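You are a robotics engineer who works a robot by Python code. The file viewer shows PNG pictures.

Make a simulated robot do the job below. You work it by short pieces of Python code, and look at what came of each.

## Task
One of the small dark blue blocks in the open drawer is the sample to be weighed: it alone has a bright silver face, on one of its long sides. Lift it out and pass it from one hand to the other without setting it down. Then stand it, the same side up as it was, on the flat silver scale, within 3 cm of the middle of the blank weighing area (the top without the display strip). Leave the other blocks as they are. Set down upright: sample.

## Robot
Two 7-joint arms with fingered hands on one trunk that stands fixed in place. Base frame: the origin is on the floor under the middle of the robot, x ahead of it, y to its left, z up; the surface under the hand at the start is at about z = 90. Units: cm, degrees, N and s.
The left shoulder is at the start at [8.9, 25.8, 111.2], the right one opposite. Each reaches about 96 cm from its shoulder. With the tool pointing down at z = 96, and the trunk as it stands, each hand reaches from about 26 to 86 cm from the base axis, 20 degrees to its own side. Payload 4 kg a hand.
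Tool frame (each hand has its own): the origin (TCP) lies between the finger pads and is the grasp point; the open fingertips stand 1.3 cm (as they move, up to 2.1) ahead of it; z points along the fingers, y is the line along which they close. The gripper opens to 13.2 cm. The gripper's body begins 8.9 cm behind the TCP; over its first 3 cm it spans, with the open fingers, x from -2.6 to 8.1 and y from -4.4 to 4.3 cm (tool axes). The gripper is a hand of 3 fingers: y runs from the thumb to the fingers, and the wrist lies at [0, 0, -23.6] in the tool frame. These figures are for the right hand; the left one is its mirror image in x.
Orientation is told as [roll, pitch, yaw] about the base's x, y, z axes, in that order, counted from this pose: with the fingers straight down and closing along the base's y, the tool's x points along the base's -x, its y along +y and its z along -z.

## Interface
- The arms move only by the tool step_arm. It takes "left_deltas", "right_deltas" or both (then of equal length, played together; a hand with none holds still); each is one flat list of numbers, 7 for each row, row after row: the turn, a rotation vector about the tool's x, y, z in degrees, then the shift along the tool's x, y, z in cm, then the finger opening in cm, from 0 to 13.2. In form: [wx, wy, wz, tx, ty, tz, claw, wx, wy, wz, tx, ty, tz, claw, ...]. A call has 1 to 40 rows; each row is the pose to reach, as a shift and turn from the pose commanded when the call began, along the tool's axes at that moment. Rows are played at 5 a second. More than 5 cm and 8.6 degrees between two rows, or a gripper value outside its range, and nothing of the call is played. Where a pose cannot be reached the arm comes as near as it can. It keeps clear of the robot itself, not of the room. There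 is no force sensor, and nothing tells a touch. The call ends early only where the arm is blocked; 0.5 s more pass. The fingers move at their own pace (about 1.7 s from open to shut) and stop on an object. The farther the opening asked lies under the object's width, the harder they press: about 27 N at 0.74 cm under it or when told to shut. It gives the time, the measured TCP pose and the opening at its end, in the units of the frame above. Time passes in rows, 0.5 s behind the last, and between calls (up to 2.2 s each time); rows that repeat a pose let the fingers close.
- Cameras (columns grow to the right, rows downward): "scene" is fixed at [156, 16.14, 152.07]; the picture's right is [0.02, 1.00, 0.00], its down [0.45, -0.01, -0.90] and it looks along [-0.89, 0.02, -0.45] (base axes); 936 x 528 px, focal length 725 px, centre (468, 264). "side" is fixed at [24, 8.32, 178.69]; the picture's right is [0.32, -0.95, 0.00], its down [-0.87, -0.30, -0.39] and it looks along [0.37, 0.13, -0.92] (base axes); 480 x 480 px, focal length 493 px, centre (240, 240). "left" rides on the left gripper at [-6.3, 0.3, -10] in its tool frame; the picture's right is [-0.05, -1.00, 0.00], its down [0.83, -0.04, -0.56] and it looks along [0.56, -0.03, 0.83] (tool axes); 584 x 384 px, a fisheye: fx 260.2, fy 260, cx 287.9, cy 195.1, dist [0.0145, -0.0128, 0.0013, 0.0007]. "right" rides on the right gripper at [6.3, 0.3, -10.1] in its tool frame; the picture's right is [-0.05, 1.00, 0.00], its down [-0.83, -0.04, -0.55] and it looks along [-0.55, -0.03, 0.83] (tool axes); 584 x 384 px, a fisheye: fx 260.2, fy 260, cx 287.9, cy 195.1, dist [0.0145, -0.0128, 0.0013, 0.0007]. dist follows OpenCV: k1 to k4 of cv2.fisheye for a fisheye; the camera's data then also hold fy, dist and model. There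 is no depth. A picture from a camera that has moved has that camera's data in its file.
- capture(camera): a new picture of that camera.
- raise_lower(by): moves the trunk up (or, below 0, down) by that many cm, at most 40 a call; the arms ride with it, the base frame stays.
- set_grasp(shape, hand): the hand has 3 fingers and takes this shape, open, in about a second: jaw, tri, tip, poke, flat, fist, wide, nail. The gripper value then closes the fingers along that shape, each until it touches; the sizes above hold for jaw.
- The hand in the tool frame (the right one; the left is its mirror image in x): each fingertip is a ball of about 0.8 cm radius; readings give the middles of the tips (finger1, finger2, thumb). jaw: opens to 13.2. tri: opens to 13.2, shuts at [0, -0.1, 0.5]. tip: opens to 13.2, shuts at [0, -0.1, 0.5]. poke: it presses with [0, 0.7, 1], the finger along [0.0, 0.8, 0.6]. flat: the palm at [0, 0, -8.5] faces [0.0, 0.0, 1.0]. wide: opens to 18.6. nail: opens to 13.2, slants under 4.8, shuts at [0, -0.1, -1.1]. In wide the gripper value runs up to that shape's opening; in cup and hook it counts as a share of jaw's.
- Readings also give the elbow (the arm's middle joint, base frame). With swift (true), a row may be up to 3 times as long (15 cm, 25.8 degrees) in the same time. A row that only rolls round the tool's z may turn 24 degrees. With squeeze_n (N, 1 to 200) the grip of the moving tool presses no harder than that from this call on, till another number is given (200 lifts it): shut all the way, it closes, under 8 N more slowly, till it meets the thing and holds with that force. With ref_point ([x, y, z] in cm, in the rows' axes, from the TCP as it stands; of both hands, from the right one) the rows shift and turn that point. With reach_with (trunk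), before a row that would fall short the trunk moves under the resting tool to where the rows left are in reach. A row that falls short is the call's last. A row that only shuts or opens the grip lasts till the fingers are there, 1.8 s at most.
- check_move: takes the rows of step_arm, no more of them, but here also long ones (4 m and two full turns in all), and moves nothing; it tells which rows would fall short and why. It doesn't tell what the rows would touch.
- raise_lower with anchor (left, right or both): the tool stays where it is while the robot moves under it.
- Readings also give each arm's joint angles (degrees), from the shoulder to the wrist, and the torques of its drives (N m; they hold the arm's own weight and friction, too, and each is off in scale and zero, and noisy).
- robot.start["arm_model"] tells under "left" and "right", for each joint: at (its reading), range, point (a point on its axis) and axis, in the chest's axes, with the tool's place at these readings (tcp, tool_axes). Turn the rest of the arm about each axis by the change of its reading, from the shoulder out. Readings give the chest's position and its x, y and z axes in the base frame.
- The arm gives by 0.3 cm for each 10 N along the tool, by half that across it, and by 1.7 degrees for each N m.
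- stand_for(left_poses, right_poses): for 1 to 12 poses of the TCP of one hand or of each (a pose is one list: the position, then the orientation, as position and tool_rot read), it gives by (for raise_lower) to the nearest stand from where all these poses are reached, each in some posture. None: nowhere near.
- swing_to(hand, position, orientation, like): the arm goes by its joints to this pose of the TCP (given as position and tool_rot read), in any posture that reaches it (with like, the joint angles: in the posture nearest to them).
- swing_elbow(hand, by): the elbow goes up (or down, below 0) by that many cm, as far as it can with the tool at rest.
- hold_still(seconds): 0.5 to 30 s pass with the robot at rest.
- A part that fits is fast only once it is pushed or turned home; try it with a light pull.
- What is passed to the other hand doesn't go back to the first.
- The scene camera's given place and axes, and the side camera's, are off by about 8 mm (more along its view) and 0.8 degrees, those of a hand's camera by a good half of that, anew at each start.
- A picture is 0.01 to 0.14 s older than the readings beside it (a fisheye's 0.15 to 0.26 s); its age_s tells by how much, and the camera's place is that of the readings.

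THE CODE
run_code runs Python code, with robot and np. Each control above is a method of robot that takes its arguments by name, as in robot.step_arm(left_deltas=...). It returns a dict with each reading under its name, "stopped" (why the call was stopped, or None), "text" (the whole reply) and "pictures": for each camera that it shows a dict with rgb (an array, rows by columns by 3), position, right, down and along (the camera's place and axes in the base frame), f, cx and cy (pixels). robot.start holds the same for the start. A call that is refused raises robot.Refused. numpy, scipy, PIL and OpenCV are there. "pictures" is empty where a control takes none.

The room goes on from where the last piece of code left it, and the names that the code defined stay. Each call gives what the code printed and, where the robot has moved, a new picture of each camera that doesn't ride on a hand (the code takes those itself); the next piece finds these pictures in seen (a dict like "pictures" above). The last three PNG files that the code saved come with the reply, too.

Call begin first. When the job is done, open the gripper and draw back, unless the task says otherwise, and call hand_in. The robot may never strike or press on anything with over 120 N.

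Request:
begin()

```text
The code runs in /workdir/runs/start0.
time: 0.0
left_position: [51.08, 44.67, 120.74]
left_tool_rot: [-0.1, 0.0, 0.1]
left_opening: 13.2
left_shape: jaw
left_fingertips: [[-1.15, 7.37, 0.53], [1.2, 7.39, 0.46], [-0.05, -7.46, 0.36]]
left_joint angles: [169.2, 60.1, -130.0, 76.3, -66.5, 115.5, -79.4]
left_joint torques: [18.39, -10.76, 9.92, -2.07, 0.36, 0.02, 0.02]
left_elbow: [18.56, 54.14, 127.84]
right_position: [62.01, -6.66, 118.14]
right_tool_rot: [-0.1, 0.0, 0.0]
right_opening: 13.21
right_shape: jaw
right_fingertips: [[1.25, 7.32, 0.47], [-1.2, 7.43, 0.47], [0.0, -7.56, 0.45]]
right_joint angles: [127.4, 17.7, -75.5, 76.4, 108.4, -115.2, -24.2]
right_joint torques: [19.15, 1.58, 9.11, -2.43, -0.67, -0.17, -0.04]
right_elbow: [39.15, -33.09, 124.77]
trunk travel left (down, up): [-15.5, 30.7]
chest position: [5.67, 0.21, 112.0]
chest axes: [[0.97, -0.0004, -0.2432], [0.0, 1.0, -0.0016], [0.2432, 0.0015, 0.97]]
at 0 s; pictures: scene, side
```

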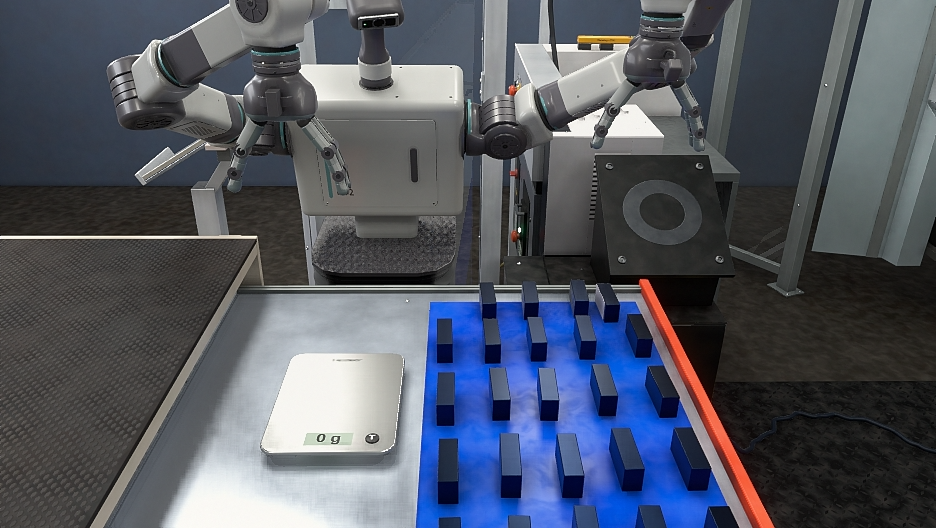

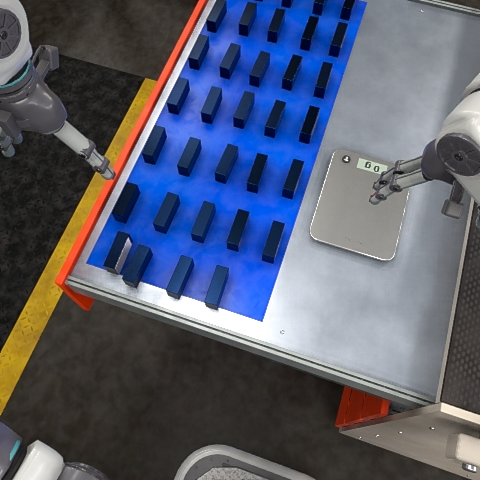

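```python
from PIL import Image
import cv2, json
print(robot.start.keys())
print(json.dumps(robot.start['arm_model']))
P=robot.start['pictures']
for k,v in P.items(): print(k,{a:b for a,b in v.items() if a!='rgb'})
def crop(p,box,s,name):
    im=Image.fromarray(p['rgb']).crop(box); im=im.resize((int(im.width*s),int(im.height*s)),Image.BICUBIC); im.save(name)
crop(P['scene'],(420,260,720,400),4,'a.png')
crop(P['side'],(60,160,300,340),5,'b.png')
l=robot.capture(camera='left'); r=robot.capture(camera='right')
print(l.keys())
Image.fromarray(np.vstack([l['pictures']['left']['rgb'],r['pictures']['right']['rgb']])).save('c.png')
print({a:b for a,b in l['pictures']['left'].items() if a!='rgb'})
```

```text
dict_keys(['stopped', 'text', 'time', 'left_position', 'left_tool_rot', 'left_opening', 'left_shape', 'left_fingertips', 'left_joint angles', 'left_joint torques', 'left_elbow', 'right_position', 'right_tool_rot', 'right_opening', 'right_shape', 'right_fingertips', 'right_joint angles', 'right_joint torques', 'right_elbow', 'trunk travel left (down, up)', 'chest position', 'chest axes', 'pictures', 'arm_model'])
{"left": {"at": [169.17, 60.14, -129.98, 76.28, -66.53, 115.51, -79.42], "range": [[-66.0, 170.0], [-23.0, 147.0], [-147.0, 147.0], [2.0, 144.0], [-164.0, 164.0], [-115.0, 115.0], [-172.0, 172.0]], "point": [[3.43, 18.29, 0.02], [3.43, 25.64, 0.03], [4.36, 34.47, 5.04], [8.89, 53.87, 18.39], [17.58, 54.84, 27.07], [35.52, 44.24, 42.88], [36.87, 44.25, 37.55]], "axis": [[0.0004, -1.0, -0.0015], [-0.9831, -0.0007, 0.183], [-0.0908, -0.8665, -0.4908], [0.6512, 0.3212, -0.6876], [-0.7535, 0.1656, -0.6362], [0.1763, 0.9832, 0.0471], [-0.2471, -0.0021, 0.969]], "slides": [false, false, false, false, false, false, false], "tcp": [41.36, 44.29, 19.98], "tool_axes": [[-0.969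, -0.0012, -0.2471], [-0.0016, 1.0, 0.0017], [0.2471, 0.0021, -0.969]]}, "right": {"at": [127.43, 17.7, -75.48, 76.39, 108.45, -115.22, -24.24], "range": [[-66.0, 170.0], [-23.0, 147.0], [-147.0, 147.0], [2.0, 144.0], [-164.0, 164.0], [-115.0, 115.0], [-172.0, 172.0]], "point": [[3.45, -18.64, -0.03], [3.45, -25.99, -0.04], [11.13, -29.1, 5.89], [29.3, -33.43, 20.93], [34.58, -25.23, 28.46], [46.77, -7.03, 42.74], [48.13, -7.02, 37.41]], "axis": [[0.0004, -1.0, -0.0015], [0.6117, 0.0014, -0.7911], [0.7538, -0.3046, 0.5823], [-0.6524, -0.2402, 0.7188], [0.2542, 0.8242, 0.5061], [0.8837, -0.4106, 0.2247], [0.2472, 0.0018, -0.969]], "slides": [false, false, false, false, false, false, false], "tcp": [52.62, -6.99, 19.84], "tool_axes": [[-0.969, 0.0, -0.2472], [-0.0004, 1.0, 0.0017], [0.2472, 0.0018, -0.969]]}}
scene {'position': array([156.  ,  16.14, 152.07]), 'right': array([0.0175, 0.9998, 0.    ]), 'down': array([ 0.446 , -0.0078, -0.895 ]), 'along': array([-0.8948,  0.0157, -0.4461]), 'f': 725.3, 'cx': 468.0, 'cy': 264.0, 'age_s': 0.081}
right {'position': array([ 55.76,  -6.1 , 128.18]), 'right': array([ 0.0512,  0.9986, -0.0026]), 'down': array([ 0.8319, -0.0412,  0.5533]), 'along': array([ 0.5525, -0.0305, -0.8329]), 'f': 260.2, 'cx': 287.9, 'cy': 195.1, 'fy': 260.0, 'dist': array([ 0.0145, -0.0128,  0.0013,  0.0007]), 'model': 'fisheye', 'age_s': 0.225}
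left {'position': array([ 57.41,  44.94, 130.82]), 'right': array([ 5.410e-02, -9.985e-01,  1.000e-04]), 'down': array([-0.8305, -0.045 ,  0.5552]), 'along': array([-0.5544, -0.0302, -0.8317]), 'f': 260.2, 'cx': 287.9, 'cy': 195.1, 'fy': 260.0, 'dist': array([ 0.0145, -0.0128,  0.0013,  0.0007]), 'model': 'fisheye', 'age_s': 0.226}
side {'position': array([ 24.  ,   8.32, 178.69]), 'right': array([ 0.3235, -0.9462,  0.    ]), 'down': array([-0.8696, -0.2972, -0.3944]), 'along': array([ 0.3732,  0.1276, -0.919 ]), 'f': 493.0, 'cx': 240.0, 'cy': 240.0, 'age_s': 0.097}
dict_keys(['stopped', 'text', 'taken', 'pictures'])
{'position': array([ 57.41,  44.94, 130.82]), 'right': array([ 5.410e-02, -9.985e-01,  1.000e-04]), 'down': array([-0.8305, -0.045 ,  0.5552]), 'along': array([-0.5544, -0.0302, -0.8317]), 'f': 260.2, 'cx': 287.9, 'cy': 195.1, 'fy': 260.0, 'dist': array([ 0.0145, -0.0128,  0.0013,  0.0007]), 'model': 'fisheye', 'age_s': 0.226}
at 0 s; pictures: a.png, b.png, c.png
```

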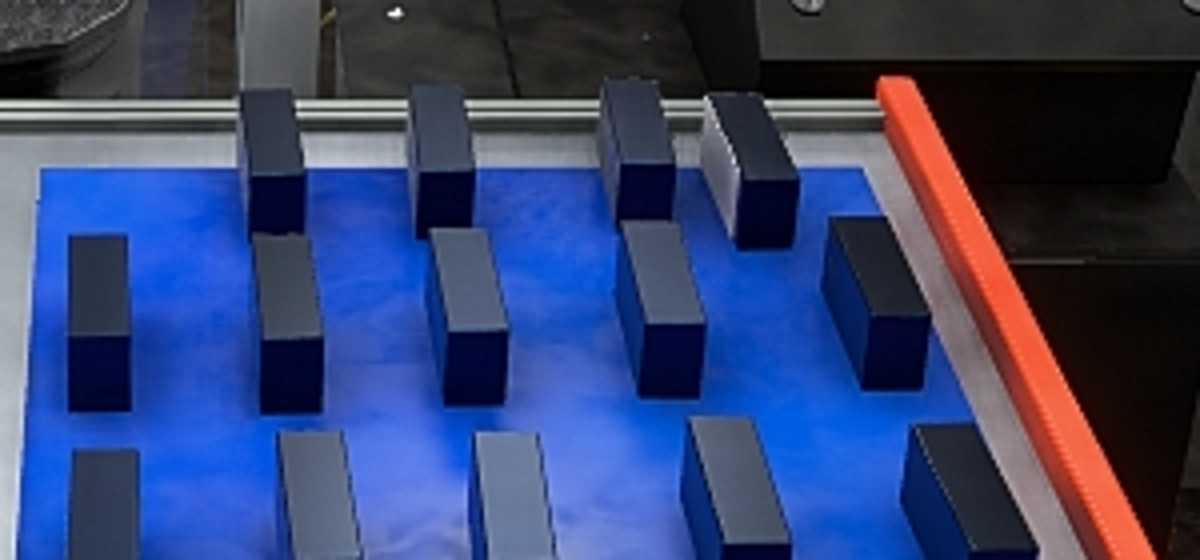

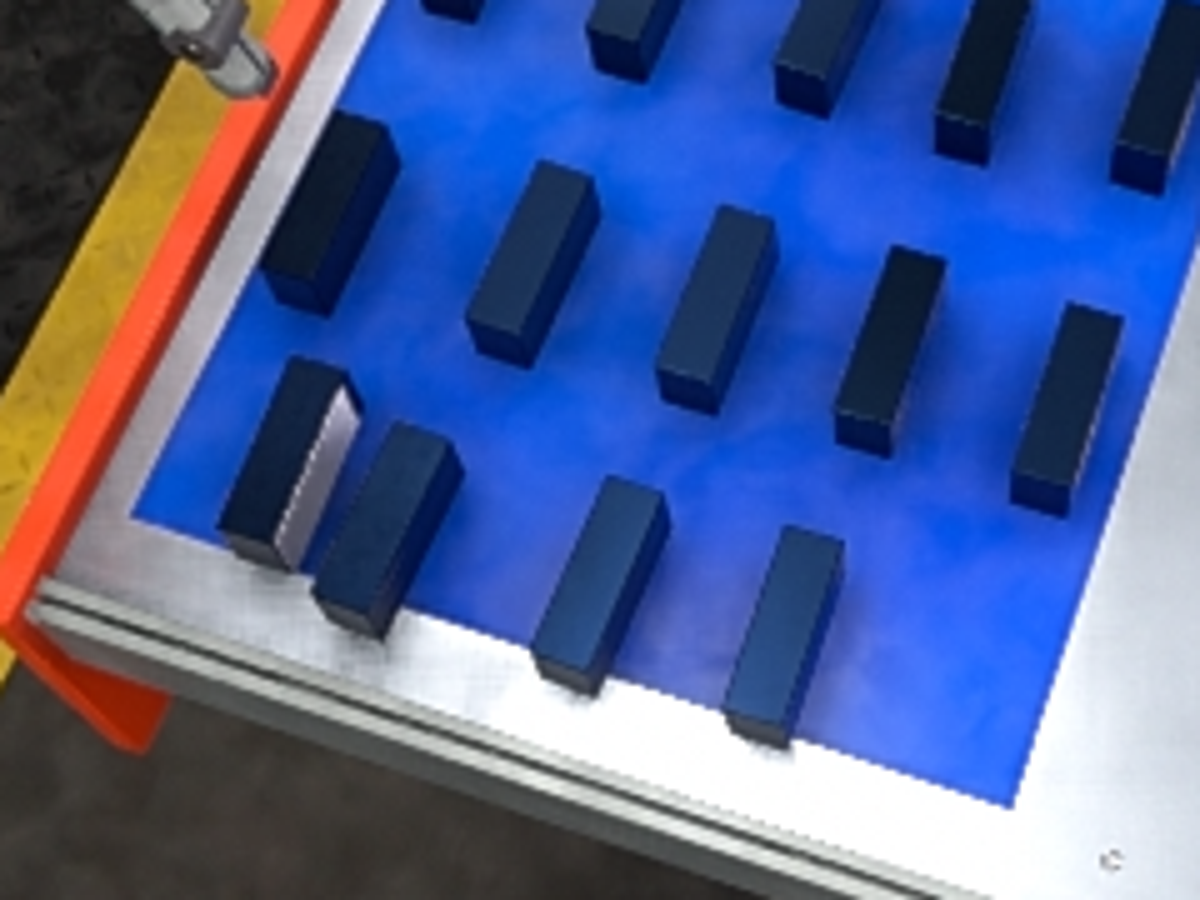

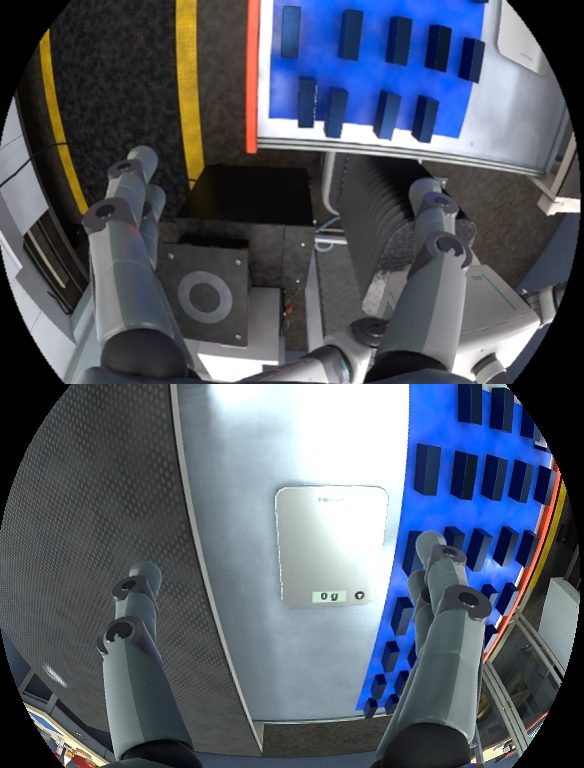

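```python
from scipy.spatial.transform import Rotation as Rot
np.set_printoptions(precision=2,suppress=True,linewidth=160)
def ray(p,u,v):
    if p.get('model')=='fisheye':
        K=np.array([[p['f'],0,p['cx']],[0,p['fy'],p['cy']],[0,0,1]])
        xd=(u-p['cx'])/p['f']; yd=(v-p['cy'])/p['fy']; td=np.hypot(xd,yd); t=td; k=p['dist']
        for _ in range(20): t=td/(1+k[0]*t**2+k[1]*t**4+k[2]*t**6+k[3]*t**8)
        s=np.sin(t)/max(td,1e-9); c=np.array([xd*s,yd*s,np.cos(t)])
    else: c=np.array([(u-p['cx'])/p['f'],(v-p['cy'])/p['f'],1])
    d=c[0]*np.array(p['right'])+c[1]*np.array(p['down'])+c[2]*np.array(p['along'])
    return np.array(p['position'],float),d/np.linalg.norm(d)
def proj(p,X):
    d=np.array(X,float)-p['position']; c=np.array([d@p['right'],d@p['down'],d@p['along']])
    if p.get('model')=='fisheye':
        r=np.hypot(c[0],c[1]); t=np.arctan2(r,c[2]); k=p['dist']; td=t*(1+k[0]*t**2+k[1]*t**4+k[2]*t**6+k[3]*t**8)
        return np.array([p['cx']+p['f']*td*c[0]/r,p['cy']+p['fy']*td*c[1]/r])
    return np.array([p['cx']+p['f']*c[0]/c[2],p['cy']+p['f']*c[1]/c[2]])
def tri(*obs):
    A=np.zeros((3,3)); b=np.zeros(3); rs=[]
    for p,u,v in obs:
        o,d=ray(p,u,v); M=np.eye(3)-np.outer(d,d); A+=M; b+=M@o; rs.append((o,M))
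    X=np.linalg.solve(A,b); return X,[round(float(np.linalg.norm(M@(X-o))),2) for o,M in rs]
def onz(p,u,v,z):
    o,d=ray(p,u,v); return o+d*(z-o[2])/d[2]
sc=lambda u,v:(P['scene'],420+u/4-.5,260+v/4-.5)
sd=lambda u,v:(P['side'],60+u/5-.5,160+v/5-.5)
for a,b in [((706,94),(277,543)),((757,93),(221,526)),((742,180),(347,371)),((799,179),(293,355)),((737,248),(364,410)),((603,78),(374,614)),((656,78),(314,591)),((621,163),(450,437)),((675,162),(396,421)),((40,168),(1013,807)),((863,167),(133,517))]:
    print(tri(sc(*a),sd(*b)))
crop(l['pictures']['left'],(230,0,490,180),4,'a.png')
crop(r['pictures']['right'],(250,80,430,240),5,'b.png')
crop(P['scene'],(240,330,440,480),5,'c.png')
```

```text
(array([45.9 , 40.14, 93.32]), [0.01, 0.01])
(array([45.84, 42.37, 93.32]), [0.01, 0.01])
(array([53.11, 40.46, 93.21]), [0.09, 0.09])
(array([53.08, 42.75, 93.19]), [0.03, 0.03])
(array([52.95, 40.49, 89.84]), [0.02, 0.02])
(array([44.53, 35.76, 93.39]), [0.13, 0.13])
(array([44.62, 38.12, 93.43]), [0.08, 0.08])
(array([51.84, 35.67, 93.33]), [0.08, 0.08])
(array([51.79, 37.88, 93.32]), [0.05, 0.05])
(array([46.08, 11.49, 90.06]), [0.11, 0.11])
(array([46.02, 47.24, 89.69]), [0.06, 0.06])
at 0 s; pictures: a.png, b.png, c.png
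```

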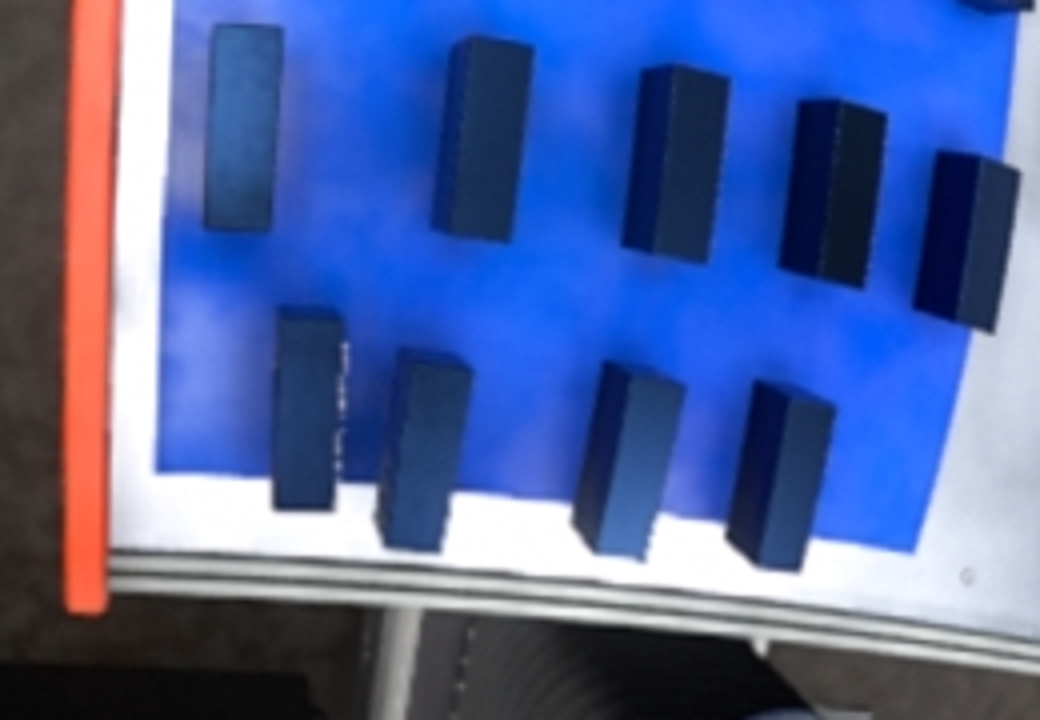

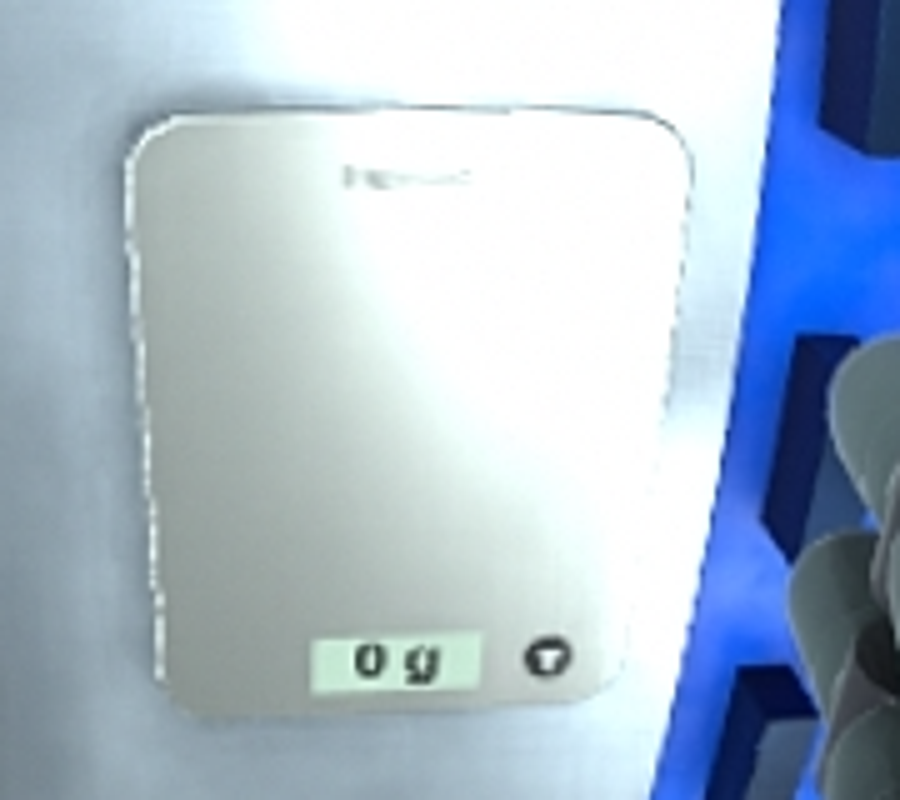

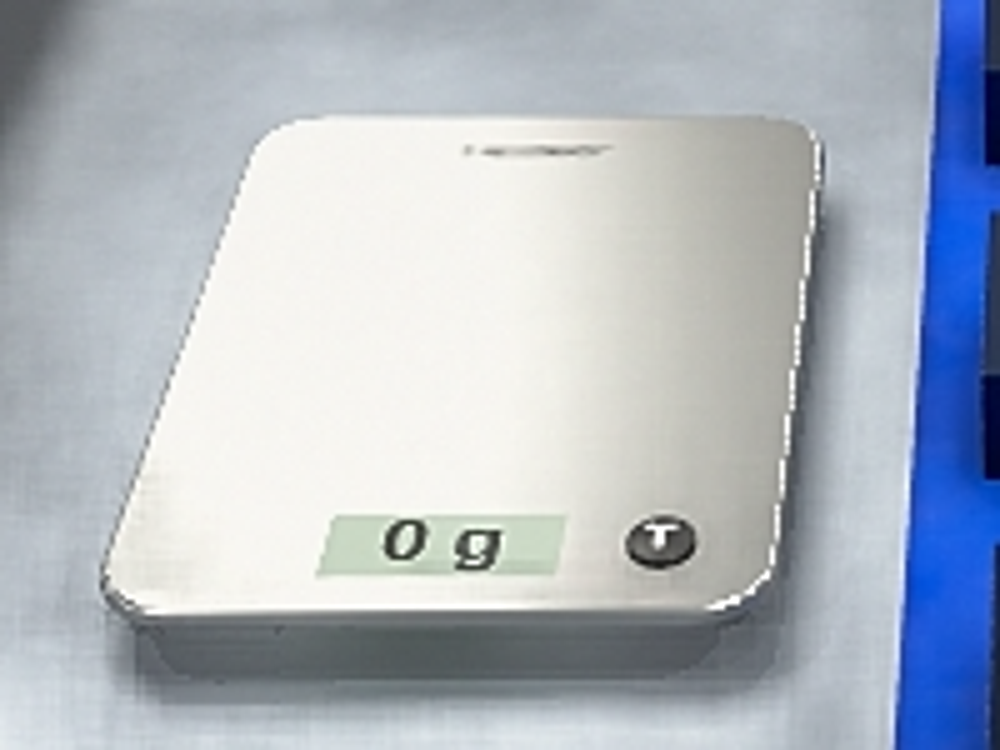

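```python
R0=np.diag([-1.,1,-1])
def RM(rpy): return Rot.from_euler('xyz',rpy,degrees=True).as_matrix()@R0
def RPY(R): return Rot.from_matrix(R@R0).as_euler('xyz',degrees=True)
S=dict(robot.start); G={'left':13.2,'right':13.2}
def upd(o):
    for k,v in o.items():
        if k not in('pictures','text'): S[k]=v
    return o
def pose(h): return np.array(S[h+'_position'],float),RM(S[h+'_tool_rot'])
def show(h=None):
    for k in ([h] if h else ['left','right']):
        print(k,S[k+'_position'],S[k+'_tool_rot'],'open',S[k+'_opening'],'q',S[k+'_joint angles'],'elbow',S[k+'_elbow'])
    print('t',S['time'],'stopped',S['stopped'],'chest',S['chest position'])
def rows(h,p,rpy=None,g=None,ds=2.5,da=5,n=None):
    p0,Rc=pose(h); R1=Rc if rpy is None else RM(rpy)
    w=Rot.from_matrix(Rc.T@R1).as_rotvec(degrees=True); t=Rc.T@(np.array(p,float)-p0)
    g=G[h] if g is None else g
    n=n or max(1,int(np.ceil(max(np.linalg.norm(t)/ds,np.linalg.norm(w)/da))))
    return [float(x) for i in range(1,n+1) for x in (*(w*i/n),*(t*i/n),g)]
def chk(h,p,rpy=None,**k):
    o=robot.check_move(**{h+'_deltas':rows(h,p,rpy,**k)}); print(o['text']); return o
def mv(h,p,rpy=None,g=None,ds=2.5,da=5,**k):
    d=rows(h,p,rpy,g,ds,da)
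    if g is not None: G[h]=g
    o=upd(robot.step_arm(**{h+'_deltas':d},**k)); show(h); return o
def rel(h,dp,g=None,ds=1.0,**k): return mv(h,pose(h)[0]+np.array(dp,float),None,g,ds,**k)
def grip(h,g,n=1,**k):
    G[h]=g; o=upd(robot.step_arm(**{h+'_deltas':[0,0,0,0,0,0,g]*n},**k)); show(h); print(S[h+'_fingertips']); return o
def cap(c): return robot.capture(camera=c)['pictures'][c]
chk('left',[47,41.4,106],[0,-30,2.7])
print(robot.stand_for(left_poses=[[47.8,41.3,92.4,0,-30,2.7],[47,41.4,106,0,-30,2.7],[52,3,108,0,-30,-90]],right_poses=[[52,-1,108,0,-35,90],[70,0,94,0,-35,90]])['text'])
grip('left',3.0)
a=cap('scene'); crop(a,(560,20,760,180),6,'a.png')
b=cap('left'); crop(b,(0,0,584,384),2,'b.png')
```

```text
every row is in reach
left fingertips at the last pose, as now bent (base frame): [[47.8, 48.7, 106.4], [45.8, 48.7, 105.2], [47.4, 33.8, 105.9]]
by: -10.0
left [50.83, 44.59, 121.06] [-0.1, 0.1, 0.1] open 3.01 q [169.3, 60.1, -129.8, 76.4, -66.4, 115.7, -79.2] elbow [18.35, 53.81, 127.56]
t 3.3 stopped None chest [5.66, 0.2, 112.0]
[[-1.21, 2.32, 0.53], [1.22, 2.27, 0.51], [-0.04, -2.36, 0.41]]
at 3 s; pictures: scene, side, a.png, b.png
```

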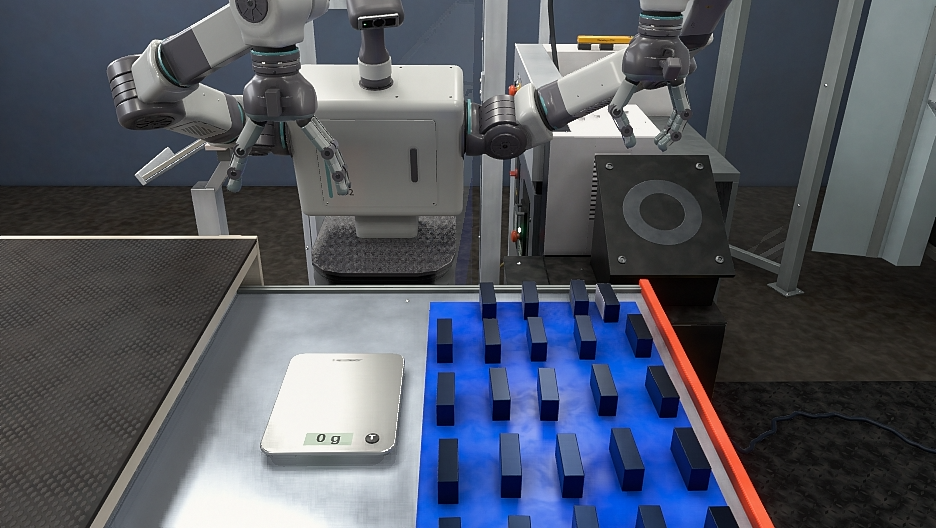

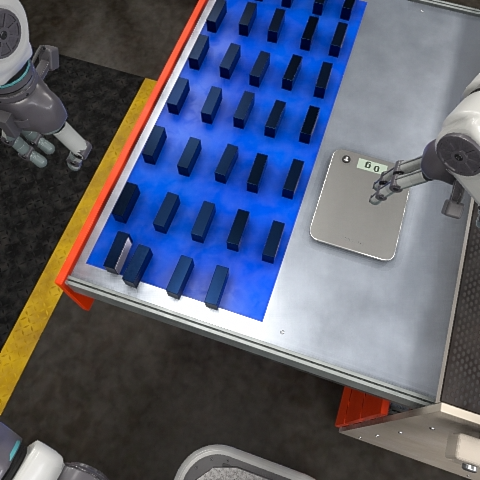

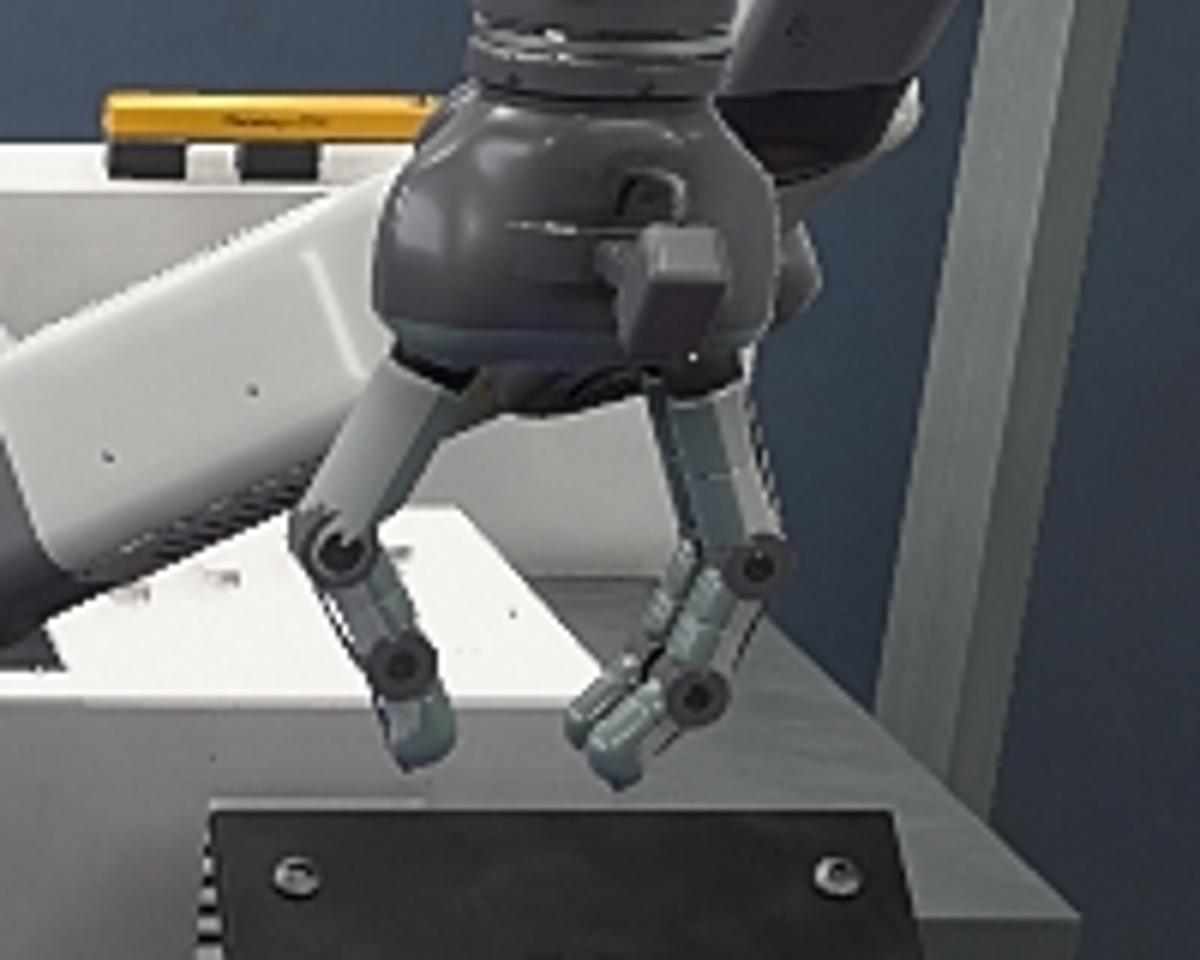

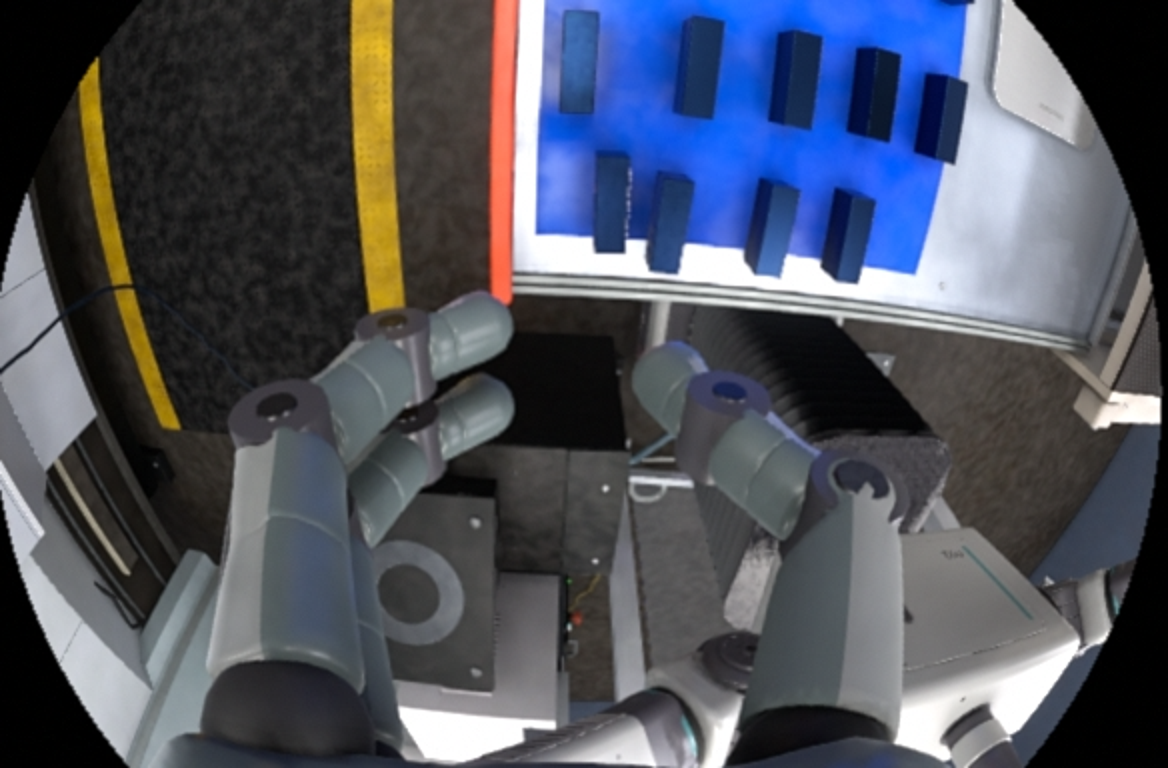

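```python
ims=[]
for sh in ['jaw','tri','tip','nail']:
    upd(robot.set_grasp(shape=sh,hand='right')); grip('right',2.6)
    a=cap('scene'); b=cap('right')
    i1=Image.fromarray(a['rgb']).crop((220,100,340,210)).resize((480,440),Image.BICUBIC)
    i2=Image.fromarray(b['rgb']).crop((110,130,470,384)).resize((480,339),Image.BICUBIC)
    ims.append(np.vstack([np.array(i1),np.array(i2)]))
Image.fromarray(np.hstack(ims)).save('a.png')
```

```text
right [61.82, -6.62, 118.25] [-0.1, 0.1, 0.0] open 2.64 q [127.5, 17.9, -75.4, 76.7, 108.6, -115.4, -24.1] elbow [39.02, -33.27, 125.29]
t 7.5 stopped None chest [5.66, 0.2, 112.0]
[[1.2, 2.14, 0.47], [-1.26, 2.2, 0.44], [0.02, -2.23, 0.42]]
right [61.84, -6.62, 118.25] [-0.1, 0.1, 0.0] open 2.67 q [127.5, 17.9, -75.3, 76.6, 108.6, -115.4, -24.1] elbow [38.78, -33.57, 125.02]
t 11.1 stopped None chest [5.67, 0.2, 112.0]
[[1.21, 2.02, 0.52], [-1.18, 1.96, 0.46], [0.02, -2.12, 0.39]]
right [61.84, -6.62, 118.25] [-0.1, 0.1, 0.0] open 2.48 q [127.5, 17.9, -75.3, 76.6, 108.6, -115.4, -24.1] elbow [39.04, -33.43, 125.33]
t 14.4 stopped None chest [5.67, 0.2, 112.0]
[[1.21, 1.96, 0.47], [-1.17, 1.98, 0.49], [0.06, -2.19, 0.41]]
right [61.84, -6.62, 118.25] [-0.1, 0.1, 0.0] open 2.7 q [127.5, 17.9, -75.3, 76.6, 108.6, -115.4, -24.1] elbow [38.83, -33.42, 125.29]
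t 17.9 stopped None chest [5.67, 0.2, 112.0]
[[1.21, 1.95, -1.13], [-1.14, 2.06, -1.0], [0.01, -2.18, -1.3]]
at 18 s; pictures: scene, side, a.png
```

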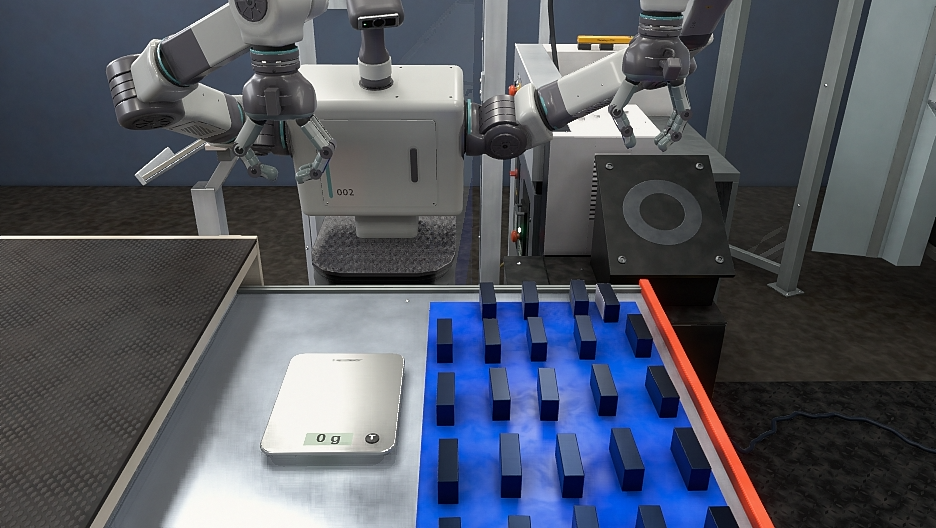

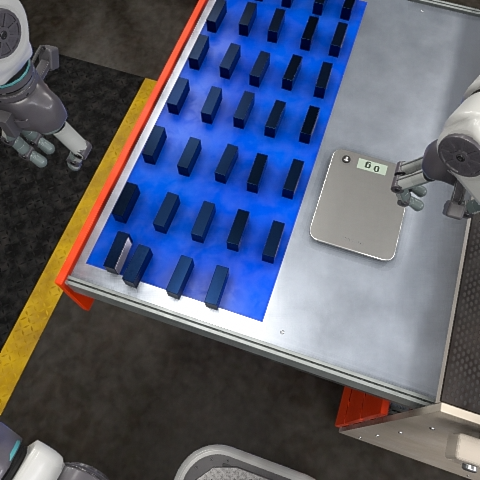

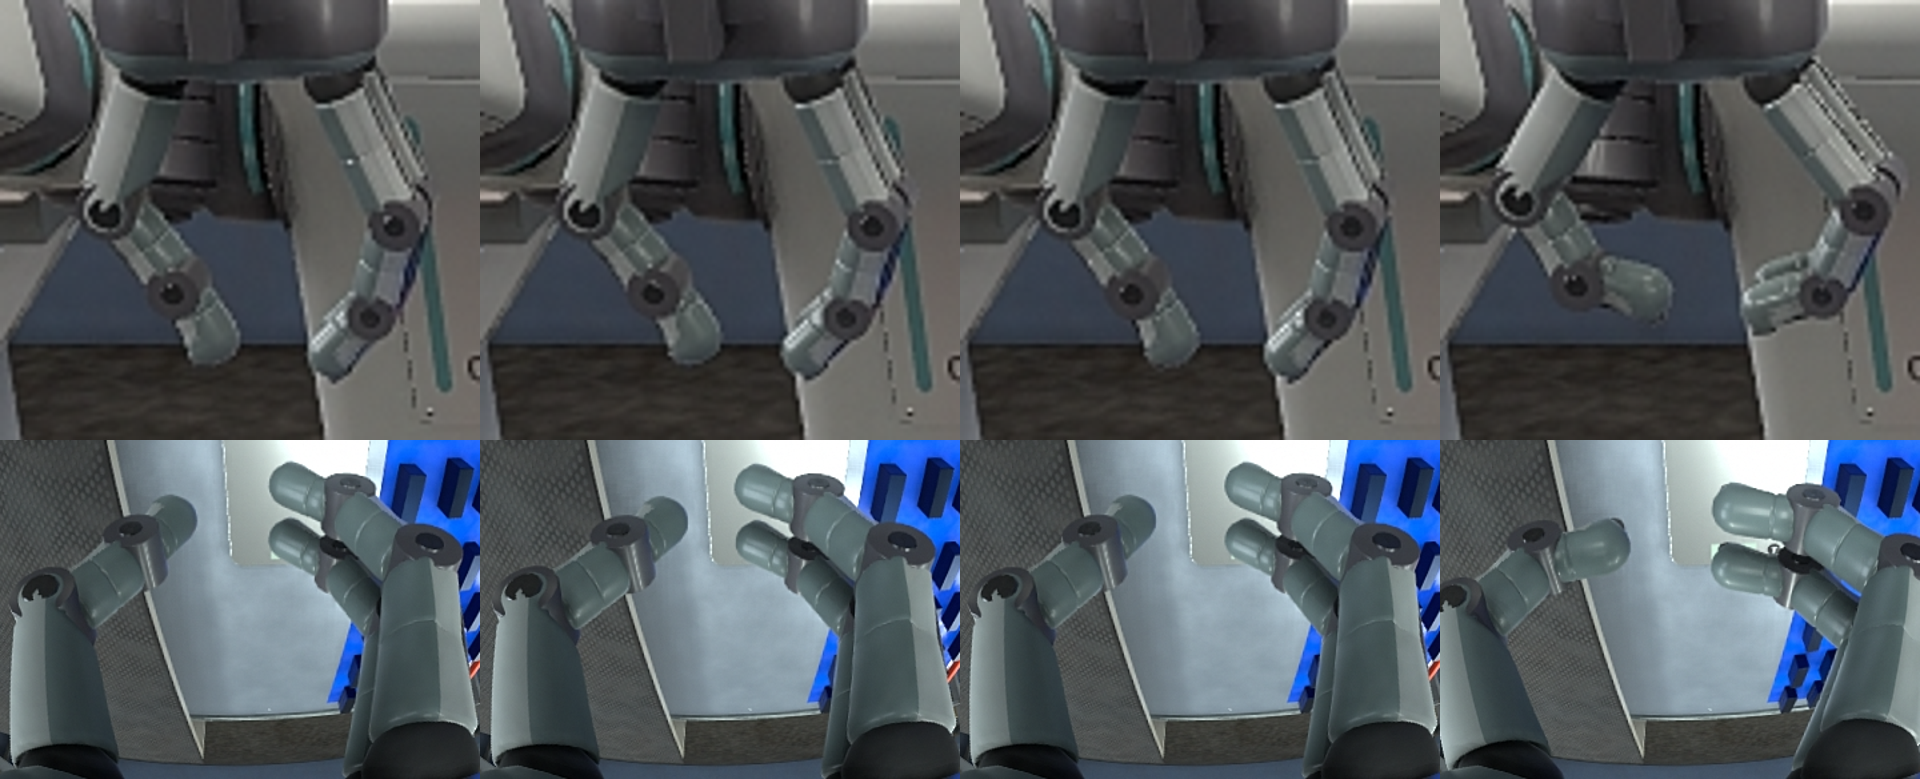

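```python
upd(robot.set_grasp(shape='jaw',hand='right')); G['right']=13.2
from scipy.optimize import least_squares
AM=robot.start['arm_model']
def fk(h,q,cp=None,ca=None):
    m=AM[h]; cp=np.array(S['chest position'] if cp is None else cp); ca=np.array(S['chest axes'] if ca is None else ca).T
    R=np.eye(3); t=np.zeros(3); pts=[]
    for i in range(7):
        a=np.array(m['axis'][i]); p=np.array(m['point'][i]); pts.append(cp+ca@(R@p+t))
        Ri=Rot.from_rotvec(a/np.linalg.norm(a)*np.radians(q[i]-m['at'][i])).as_matrix()
        t=R@(p-Ri@p)+t; R=R@Ri
    return cp+ca@(R@np.array(m['tcp'])+t), ca@R@np.array(m['tool_axes']).T, pts
for h in ['left','right']:
    p,R,pts=fk(h,S[h+'_joint angles']); print(p,RPY(R),pts[3],S[h+'_position'])
def ik(h,p,rpy,q0,dz=0):
    rg=np.array(AM[h]['range']); Rt=RM(rpy); cp=np.array(S['chest position'])+[0,0,dz]
    def f(q):
        pp,R,_=fk(h,q,cp); u=(q-rg.mean(1))/(rg[:,1]-rg[:,0])*2
        return np.r_[pp-p,Rot.from_matrix(Rt.T@R).as_rotvec(degrees=True)*.5,0.15*u**4]
    s=least_squares(f,np.clip(q0,rg[:,0]+1,rg[:,1]-1),bounds=(rg[:,0],rg[:,1]))
    return s.x,np.linalg.norm(s.fun[:6]),fk(h,s.x,cp)[2][3]
for dz in [0,10,20]:
    print('dz',dz)
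    q=S['left_joint angles']
    for p,o in [([52,41.5,104],[0,15,3]),([56,41.5,100],[0,35,3]),([52,41.5,92.3],[0,35,3]),([52,41.5,104],[0,35,3]),([55,25,108],[0,35,45]),([55,5,108],[0,35,90])]:
        q,e,el=ik('left',p,o,q,dz); print(' L',p,o,q.round(),round(e,2),el)
    for oo in ([0,-30,90],[0,30,-90]):
        q=S['right_joint angles']
        for p,o in [([55,-5,112],np.array(oo)/2),([55,1,108],oo),([70,-2,94],oo)]:
            q,e,el=ik('right',p,o,q,dz); print(' R',p,o,q.round(),round(e,2),el)
chk('left',[56,41.5,102],[0,35,3])
```

```text
[ 50.55  44.39 121.39] [-0.04 -0.2   0.12] [ 18.76  54.08 127.62] [50.85, 44.61, 121.04]
[ 61.4   -6.9  118.61] [ 0.04 -0.21 -0.01] [ 39.14 -33.33 125.26] [61.84, -6.62, 118.25]
dz 0
 L [52, 41.5, 104] [0, 15, 3] [ 140.   64. -117.   83.  -71.  112.  -70.] 0.0 [ 23.8   55.22 120.2 ]
 L [56, 41.5, 100] [0, 35, 3] [ 137.   42. -143.   58.  -51.  115.  -85.] 0.0 [ 32.58  47.13 123.59]
 L [52, 41.5, 92.3] [0, 35, 3] [ 125.   55. -125.   70.  -64.  112.  -76.] 0.0 [ 29.88  52.09 117.41]
 L [52, 41.5, 104] [0, 35, 3] [ 148.   47. -147.   70.  -50.  115.  -80.] 0.83 [ 28.39  49.52 126.22]
 L [55, 25, 108] [0, 35, 45] [ 130.   50. -111.   74.  -41.  106.  -18.] 0.0 [ 31.04  50.11 120.61]
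 L [55, 5, 108] [0, 35, 90] [114.  46. -84.  95. -59.  76.  50.] 0.0 [ 34.55  47.88 116.18]
 R [55, -5, 112] [  0. -15.  45.] [132.  36. -85. 111. 111. -88. -57.] 0.0 [ 34.78 -43.03 125.38]
 R [55, 1, 108] [0, -30, 90] [ 113.   36.  -73.  109.  111.  -79. -102.] 0.0 [ 37.85 -43.14 116.68]
 R [70, -2, 94] [0, -30, 90] [  99.   26.  -75.   82.  101.  -77. -126.] 0.0 [ 40.72 -38.2  109.19]
 R [55, -5, 112] [  0.  15. -45.] [132.  28. -88.  91. 130. -98.  24.] 0.0 [ 36.64 -39.   126.18]
 R [55, 1, 108] [0, 30, -90] [114.  36. -74. 109. 112. -78.  77.] 0.0 [ 37.75 -43.19 117.04]
 R [70, -2, 94] [0, 30, -90] [100.  27. -78.  82. 103. -76.  53.] 0.0 [ 40.71 -38.32 110.01]
dz 10
 L [52, 41.5, 104] [0, 15, 3] [ 125.   68. -110.   87.  -77.  104.  -69.] 0.0 [ 23.64  56.31 125.75]
 L [56, 41.5, 100] [0, 35, 3] [ 120.   48. -124.   59.  -64.  111.  -81.] 0.0 [ 33.37  49.18 126.16]
 L [52, 41.5, 92.3] [0, 35, 3] [ 111.   55. -118.   68.  -70.  105.  -77.] 0.0 [ 30.99  51.9  122.3 ]
 L [52, 41.5, 104] [0, 35, 3] [ 128.   54. -126.   70.  -63.  114.  -76.] 0.0 [ 29.72  51.99 128.26]
 L [55, 25, 108] [0, 35, 45] [ 118.   54. -107.   78.  -48.   99.  -20.] 0.0 [ 31.08  51.42 125.83]
 L [55, 5, 108] [0, 35, 90] [101.  48. -82.  99. -68.  70.  48.] 0.0 [ 34.15  48.88 120.59]
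 R [55, -5, 112] [  0. -15.  45.] [123.  39. -90. 120. 100. -81. -53.] 0.0 [ 35.87 -44.58 130.58]
 R [55, 1, 108] [0, -30, 90] [ 103.   38.  -77.  115.  101.  -72. -103.] 0.0 [ 37.59 -44.4  121.5 ]
 R [70, -2, 94] [0, -30, 90] [  89.   26.  -75.   81.   94.  -72. -129.] 0.0 [ 40.01 -37.9  113.69]
 R [55, -5, 112] [  0.  15. -45.] [123.  32. -90. 101. 122. -90.  26.] 0.0 [ 37.86 -40.95 131.23]
 R [55, 1, 108] [0, 30, -90] [104.  38. -78. 115. 102. -72.  77.] 0.0 [ 37.56 -44.44 121.84]
 R [70, -2, 94] [0, 30, -90] [ 90.  26. -77.  81.  95. -71.  50.] 0.0 [ 40.09 -37.99 114.19]
dz 20
 L [52, 41.5, 104] [0, 15, 3] [ 109.   69. -103.   87.  -82.   95.  -69.] 0.0 [ 24.04  56.45 131.73]
 L [56, 41.5, 100] [0, 35, 3] [ 106.   47. -117.   55.  -69.  105.  -82.] 0.0 [ 34.42  48.59 130.63]
 L [52, 41.5, 92.3] [0, 35, 3] [  96.   51. -111.   60.  -74.   99.  -80.] 0.0 [ 32.3   50.37 126.78]
 L [52, 41.5, 104] [0, 35, 3] [ 113.   55. -119.   69.  -69.  106.  -77.] 0.0 [ 30.78  52.02 133.19]
 L [55, 25, 108] [0, 35, 45] [ 105.   54. -103.   78.  -54.   93.  -24.] 0.0 [ 31.38  51.59 131.01]
 L [55, 5, 108] [0, 35, 90] [ 88.  48. -79.  99. -77.  65.  45.] 0.0 [ 33.32  48.92 124.83]
 R [55, -5, 112] [  0. -15.  45.] [111.  40. -93. 124.  86. -77. -50.] 0.0 [ 36.85 -45.23 134.41]
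 R [55, 1, 108] [0, -30, 90] [  91.   39.  -80.  116.   90.  -67. -105.] 0.0 [ 36.88 -44.64 125.59]
 R [70, -2, 94] [0, -30, 90] [  80.   23.  -76.   75.   89.  -66. -135.] 0.0 [ 39.04 -36.25 118.84]
 R [55, -5, 112] [  0.  15. -45.] [113.  33. -93. 105. 111. -83.  26.] 0.0 [ 38.78 -41.79 135.78]
 R [55, 1, 108] [0, 30, -90] [ 91.  39. -80. 116.  90. -67.  75.] 0.0 [ 36.89 -44.63 125.58]
 R [70, -2, 94] [0, 30, -90] [ 79.  23. -75.  75.  88. -67.  45.] 0.0 [ 38.95 -36.16 118.55]
left hand would fall short: row 8 (row 8: joint 3, 6 at its end (1 is at the shoulder); short by 0.5 cm and 1.0 degrees; another posture of the arm reaches the last pose; with reach_with the robot looks for a place from which the rows are in reach)
left fingertips at the last pose, as now bent (base frame): [[56.7, 43.8, 100.9], [54.8, 43.7, 102.3], [56.1, 39.0, 101.6]]
at 19 s; pictures: scene, side
```

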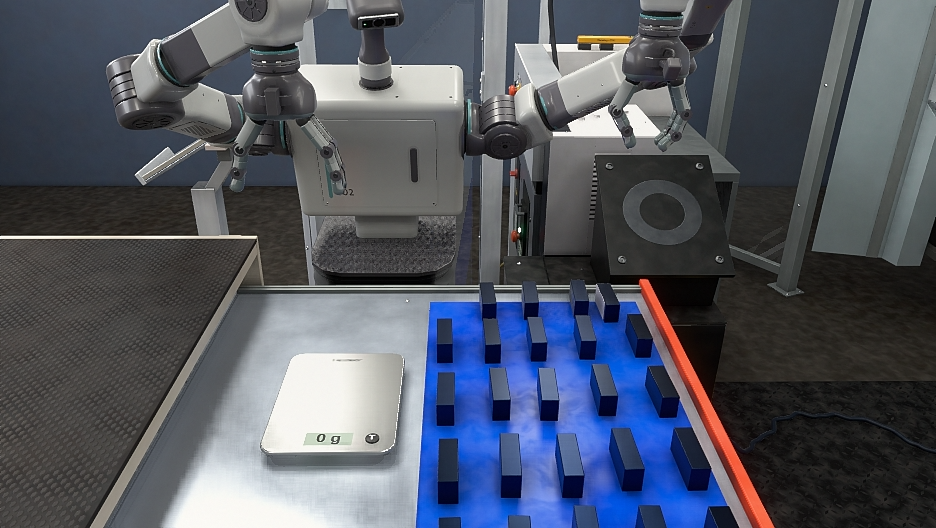

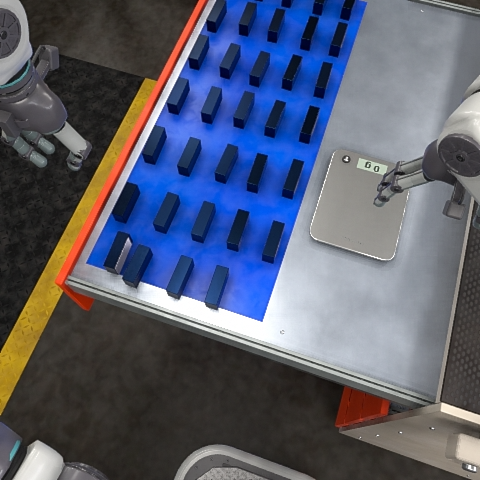

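```python
upd(robot.raise_lower(by=18)); show(); print(S['chest axes'])
chk('left',[52,40,105],[0,-25,0])
mv('left',[52,40,105],[0,-25,0],g=8)
robot.hold_still(seconds=0.5)
c1=cap('left'); crop(c1,(0,0,584,384),2,'a.png')
mv('left',[53,41.5,101],[0,0,0])
robot.hold_still(seconds=0.5)
c2=cap('left'); crop(c2,(0,0,584,384),2,'b.png')
```

```text
left [51.08, 44.43, 138.83] [-0.1, -0.3, 0.1] open 3.01 q [140.8, 55.2, -115.1, 64.7, -72.7, 115.0, -82.5] elbow [18.01, 52.17, 146.21]
right [61.97, -6.78, 135.99] [-0.3, 0.4, 0.0] open 13.21 q [113.6, 9.2, -76.0, 58.1, 99.7, -115.4, -36.3] elbow [33.81, -28.11, 143.43]
t 21.4 stopped None chest [-0.97, 0.16, 130.84]
[[0.9989, -0.0001, -0.0477], [0.0, 1.0, -0.0017], [0.0477, 0.0017, 0.9989]]
every row is in reach
left fingertips at the last pose, as now bent (base frame): [[53.0, 42.5, 105.2], [50.9, 42.5, 104.2], [51.9, 37.8, 104.8]]
left [51.71, 40.15, 105.11] [0.2, -24.5, -0.2] open 7.85 q [120.7, 81.8, -124.0, 109.3, -100.6, 61.1, -60.2] elbow [9.77, 59.16, 132.57]
t 24.7 stopped None chest [-1.19, 0.24, 130.82]
left [53.02, 41.63, 100.87] [-0.1, -0.1, -0.1] open 7.85 q [111.6, 64.3, -124.3, 85.5, -80.3, 73.6, -72.7] elbow [19.32, 55.19, 134.66]
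t 27.2 stopped None chest [-0.98, 0.29, 130.78]
at 28 s; pictures: scene, side, a.png, b.png
```

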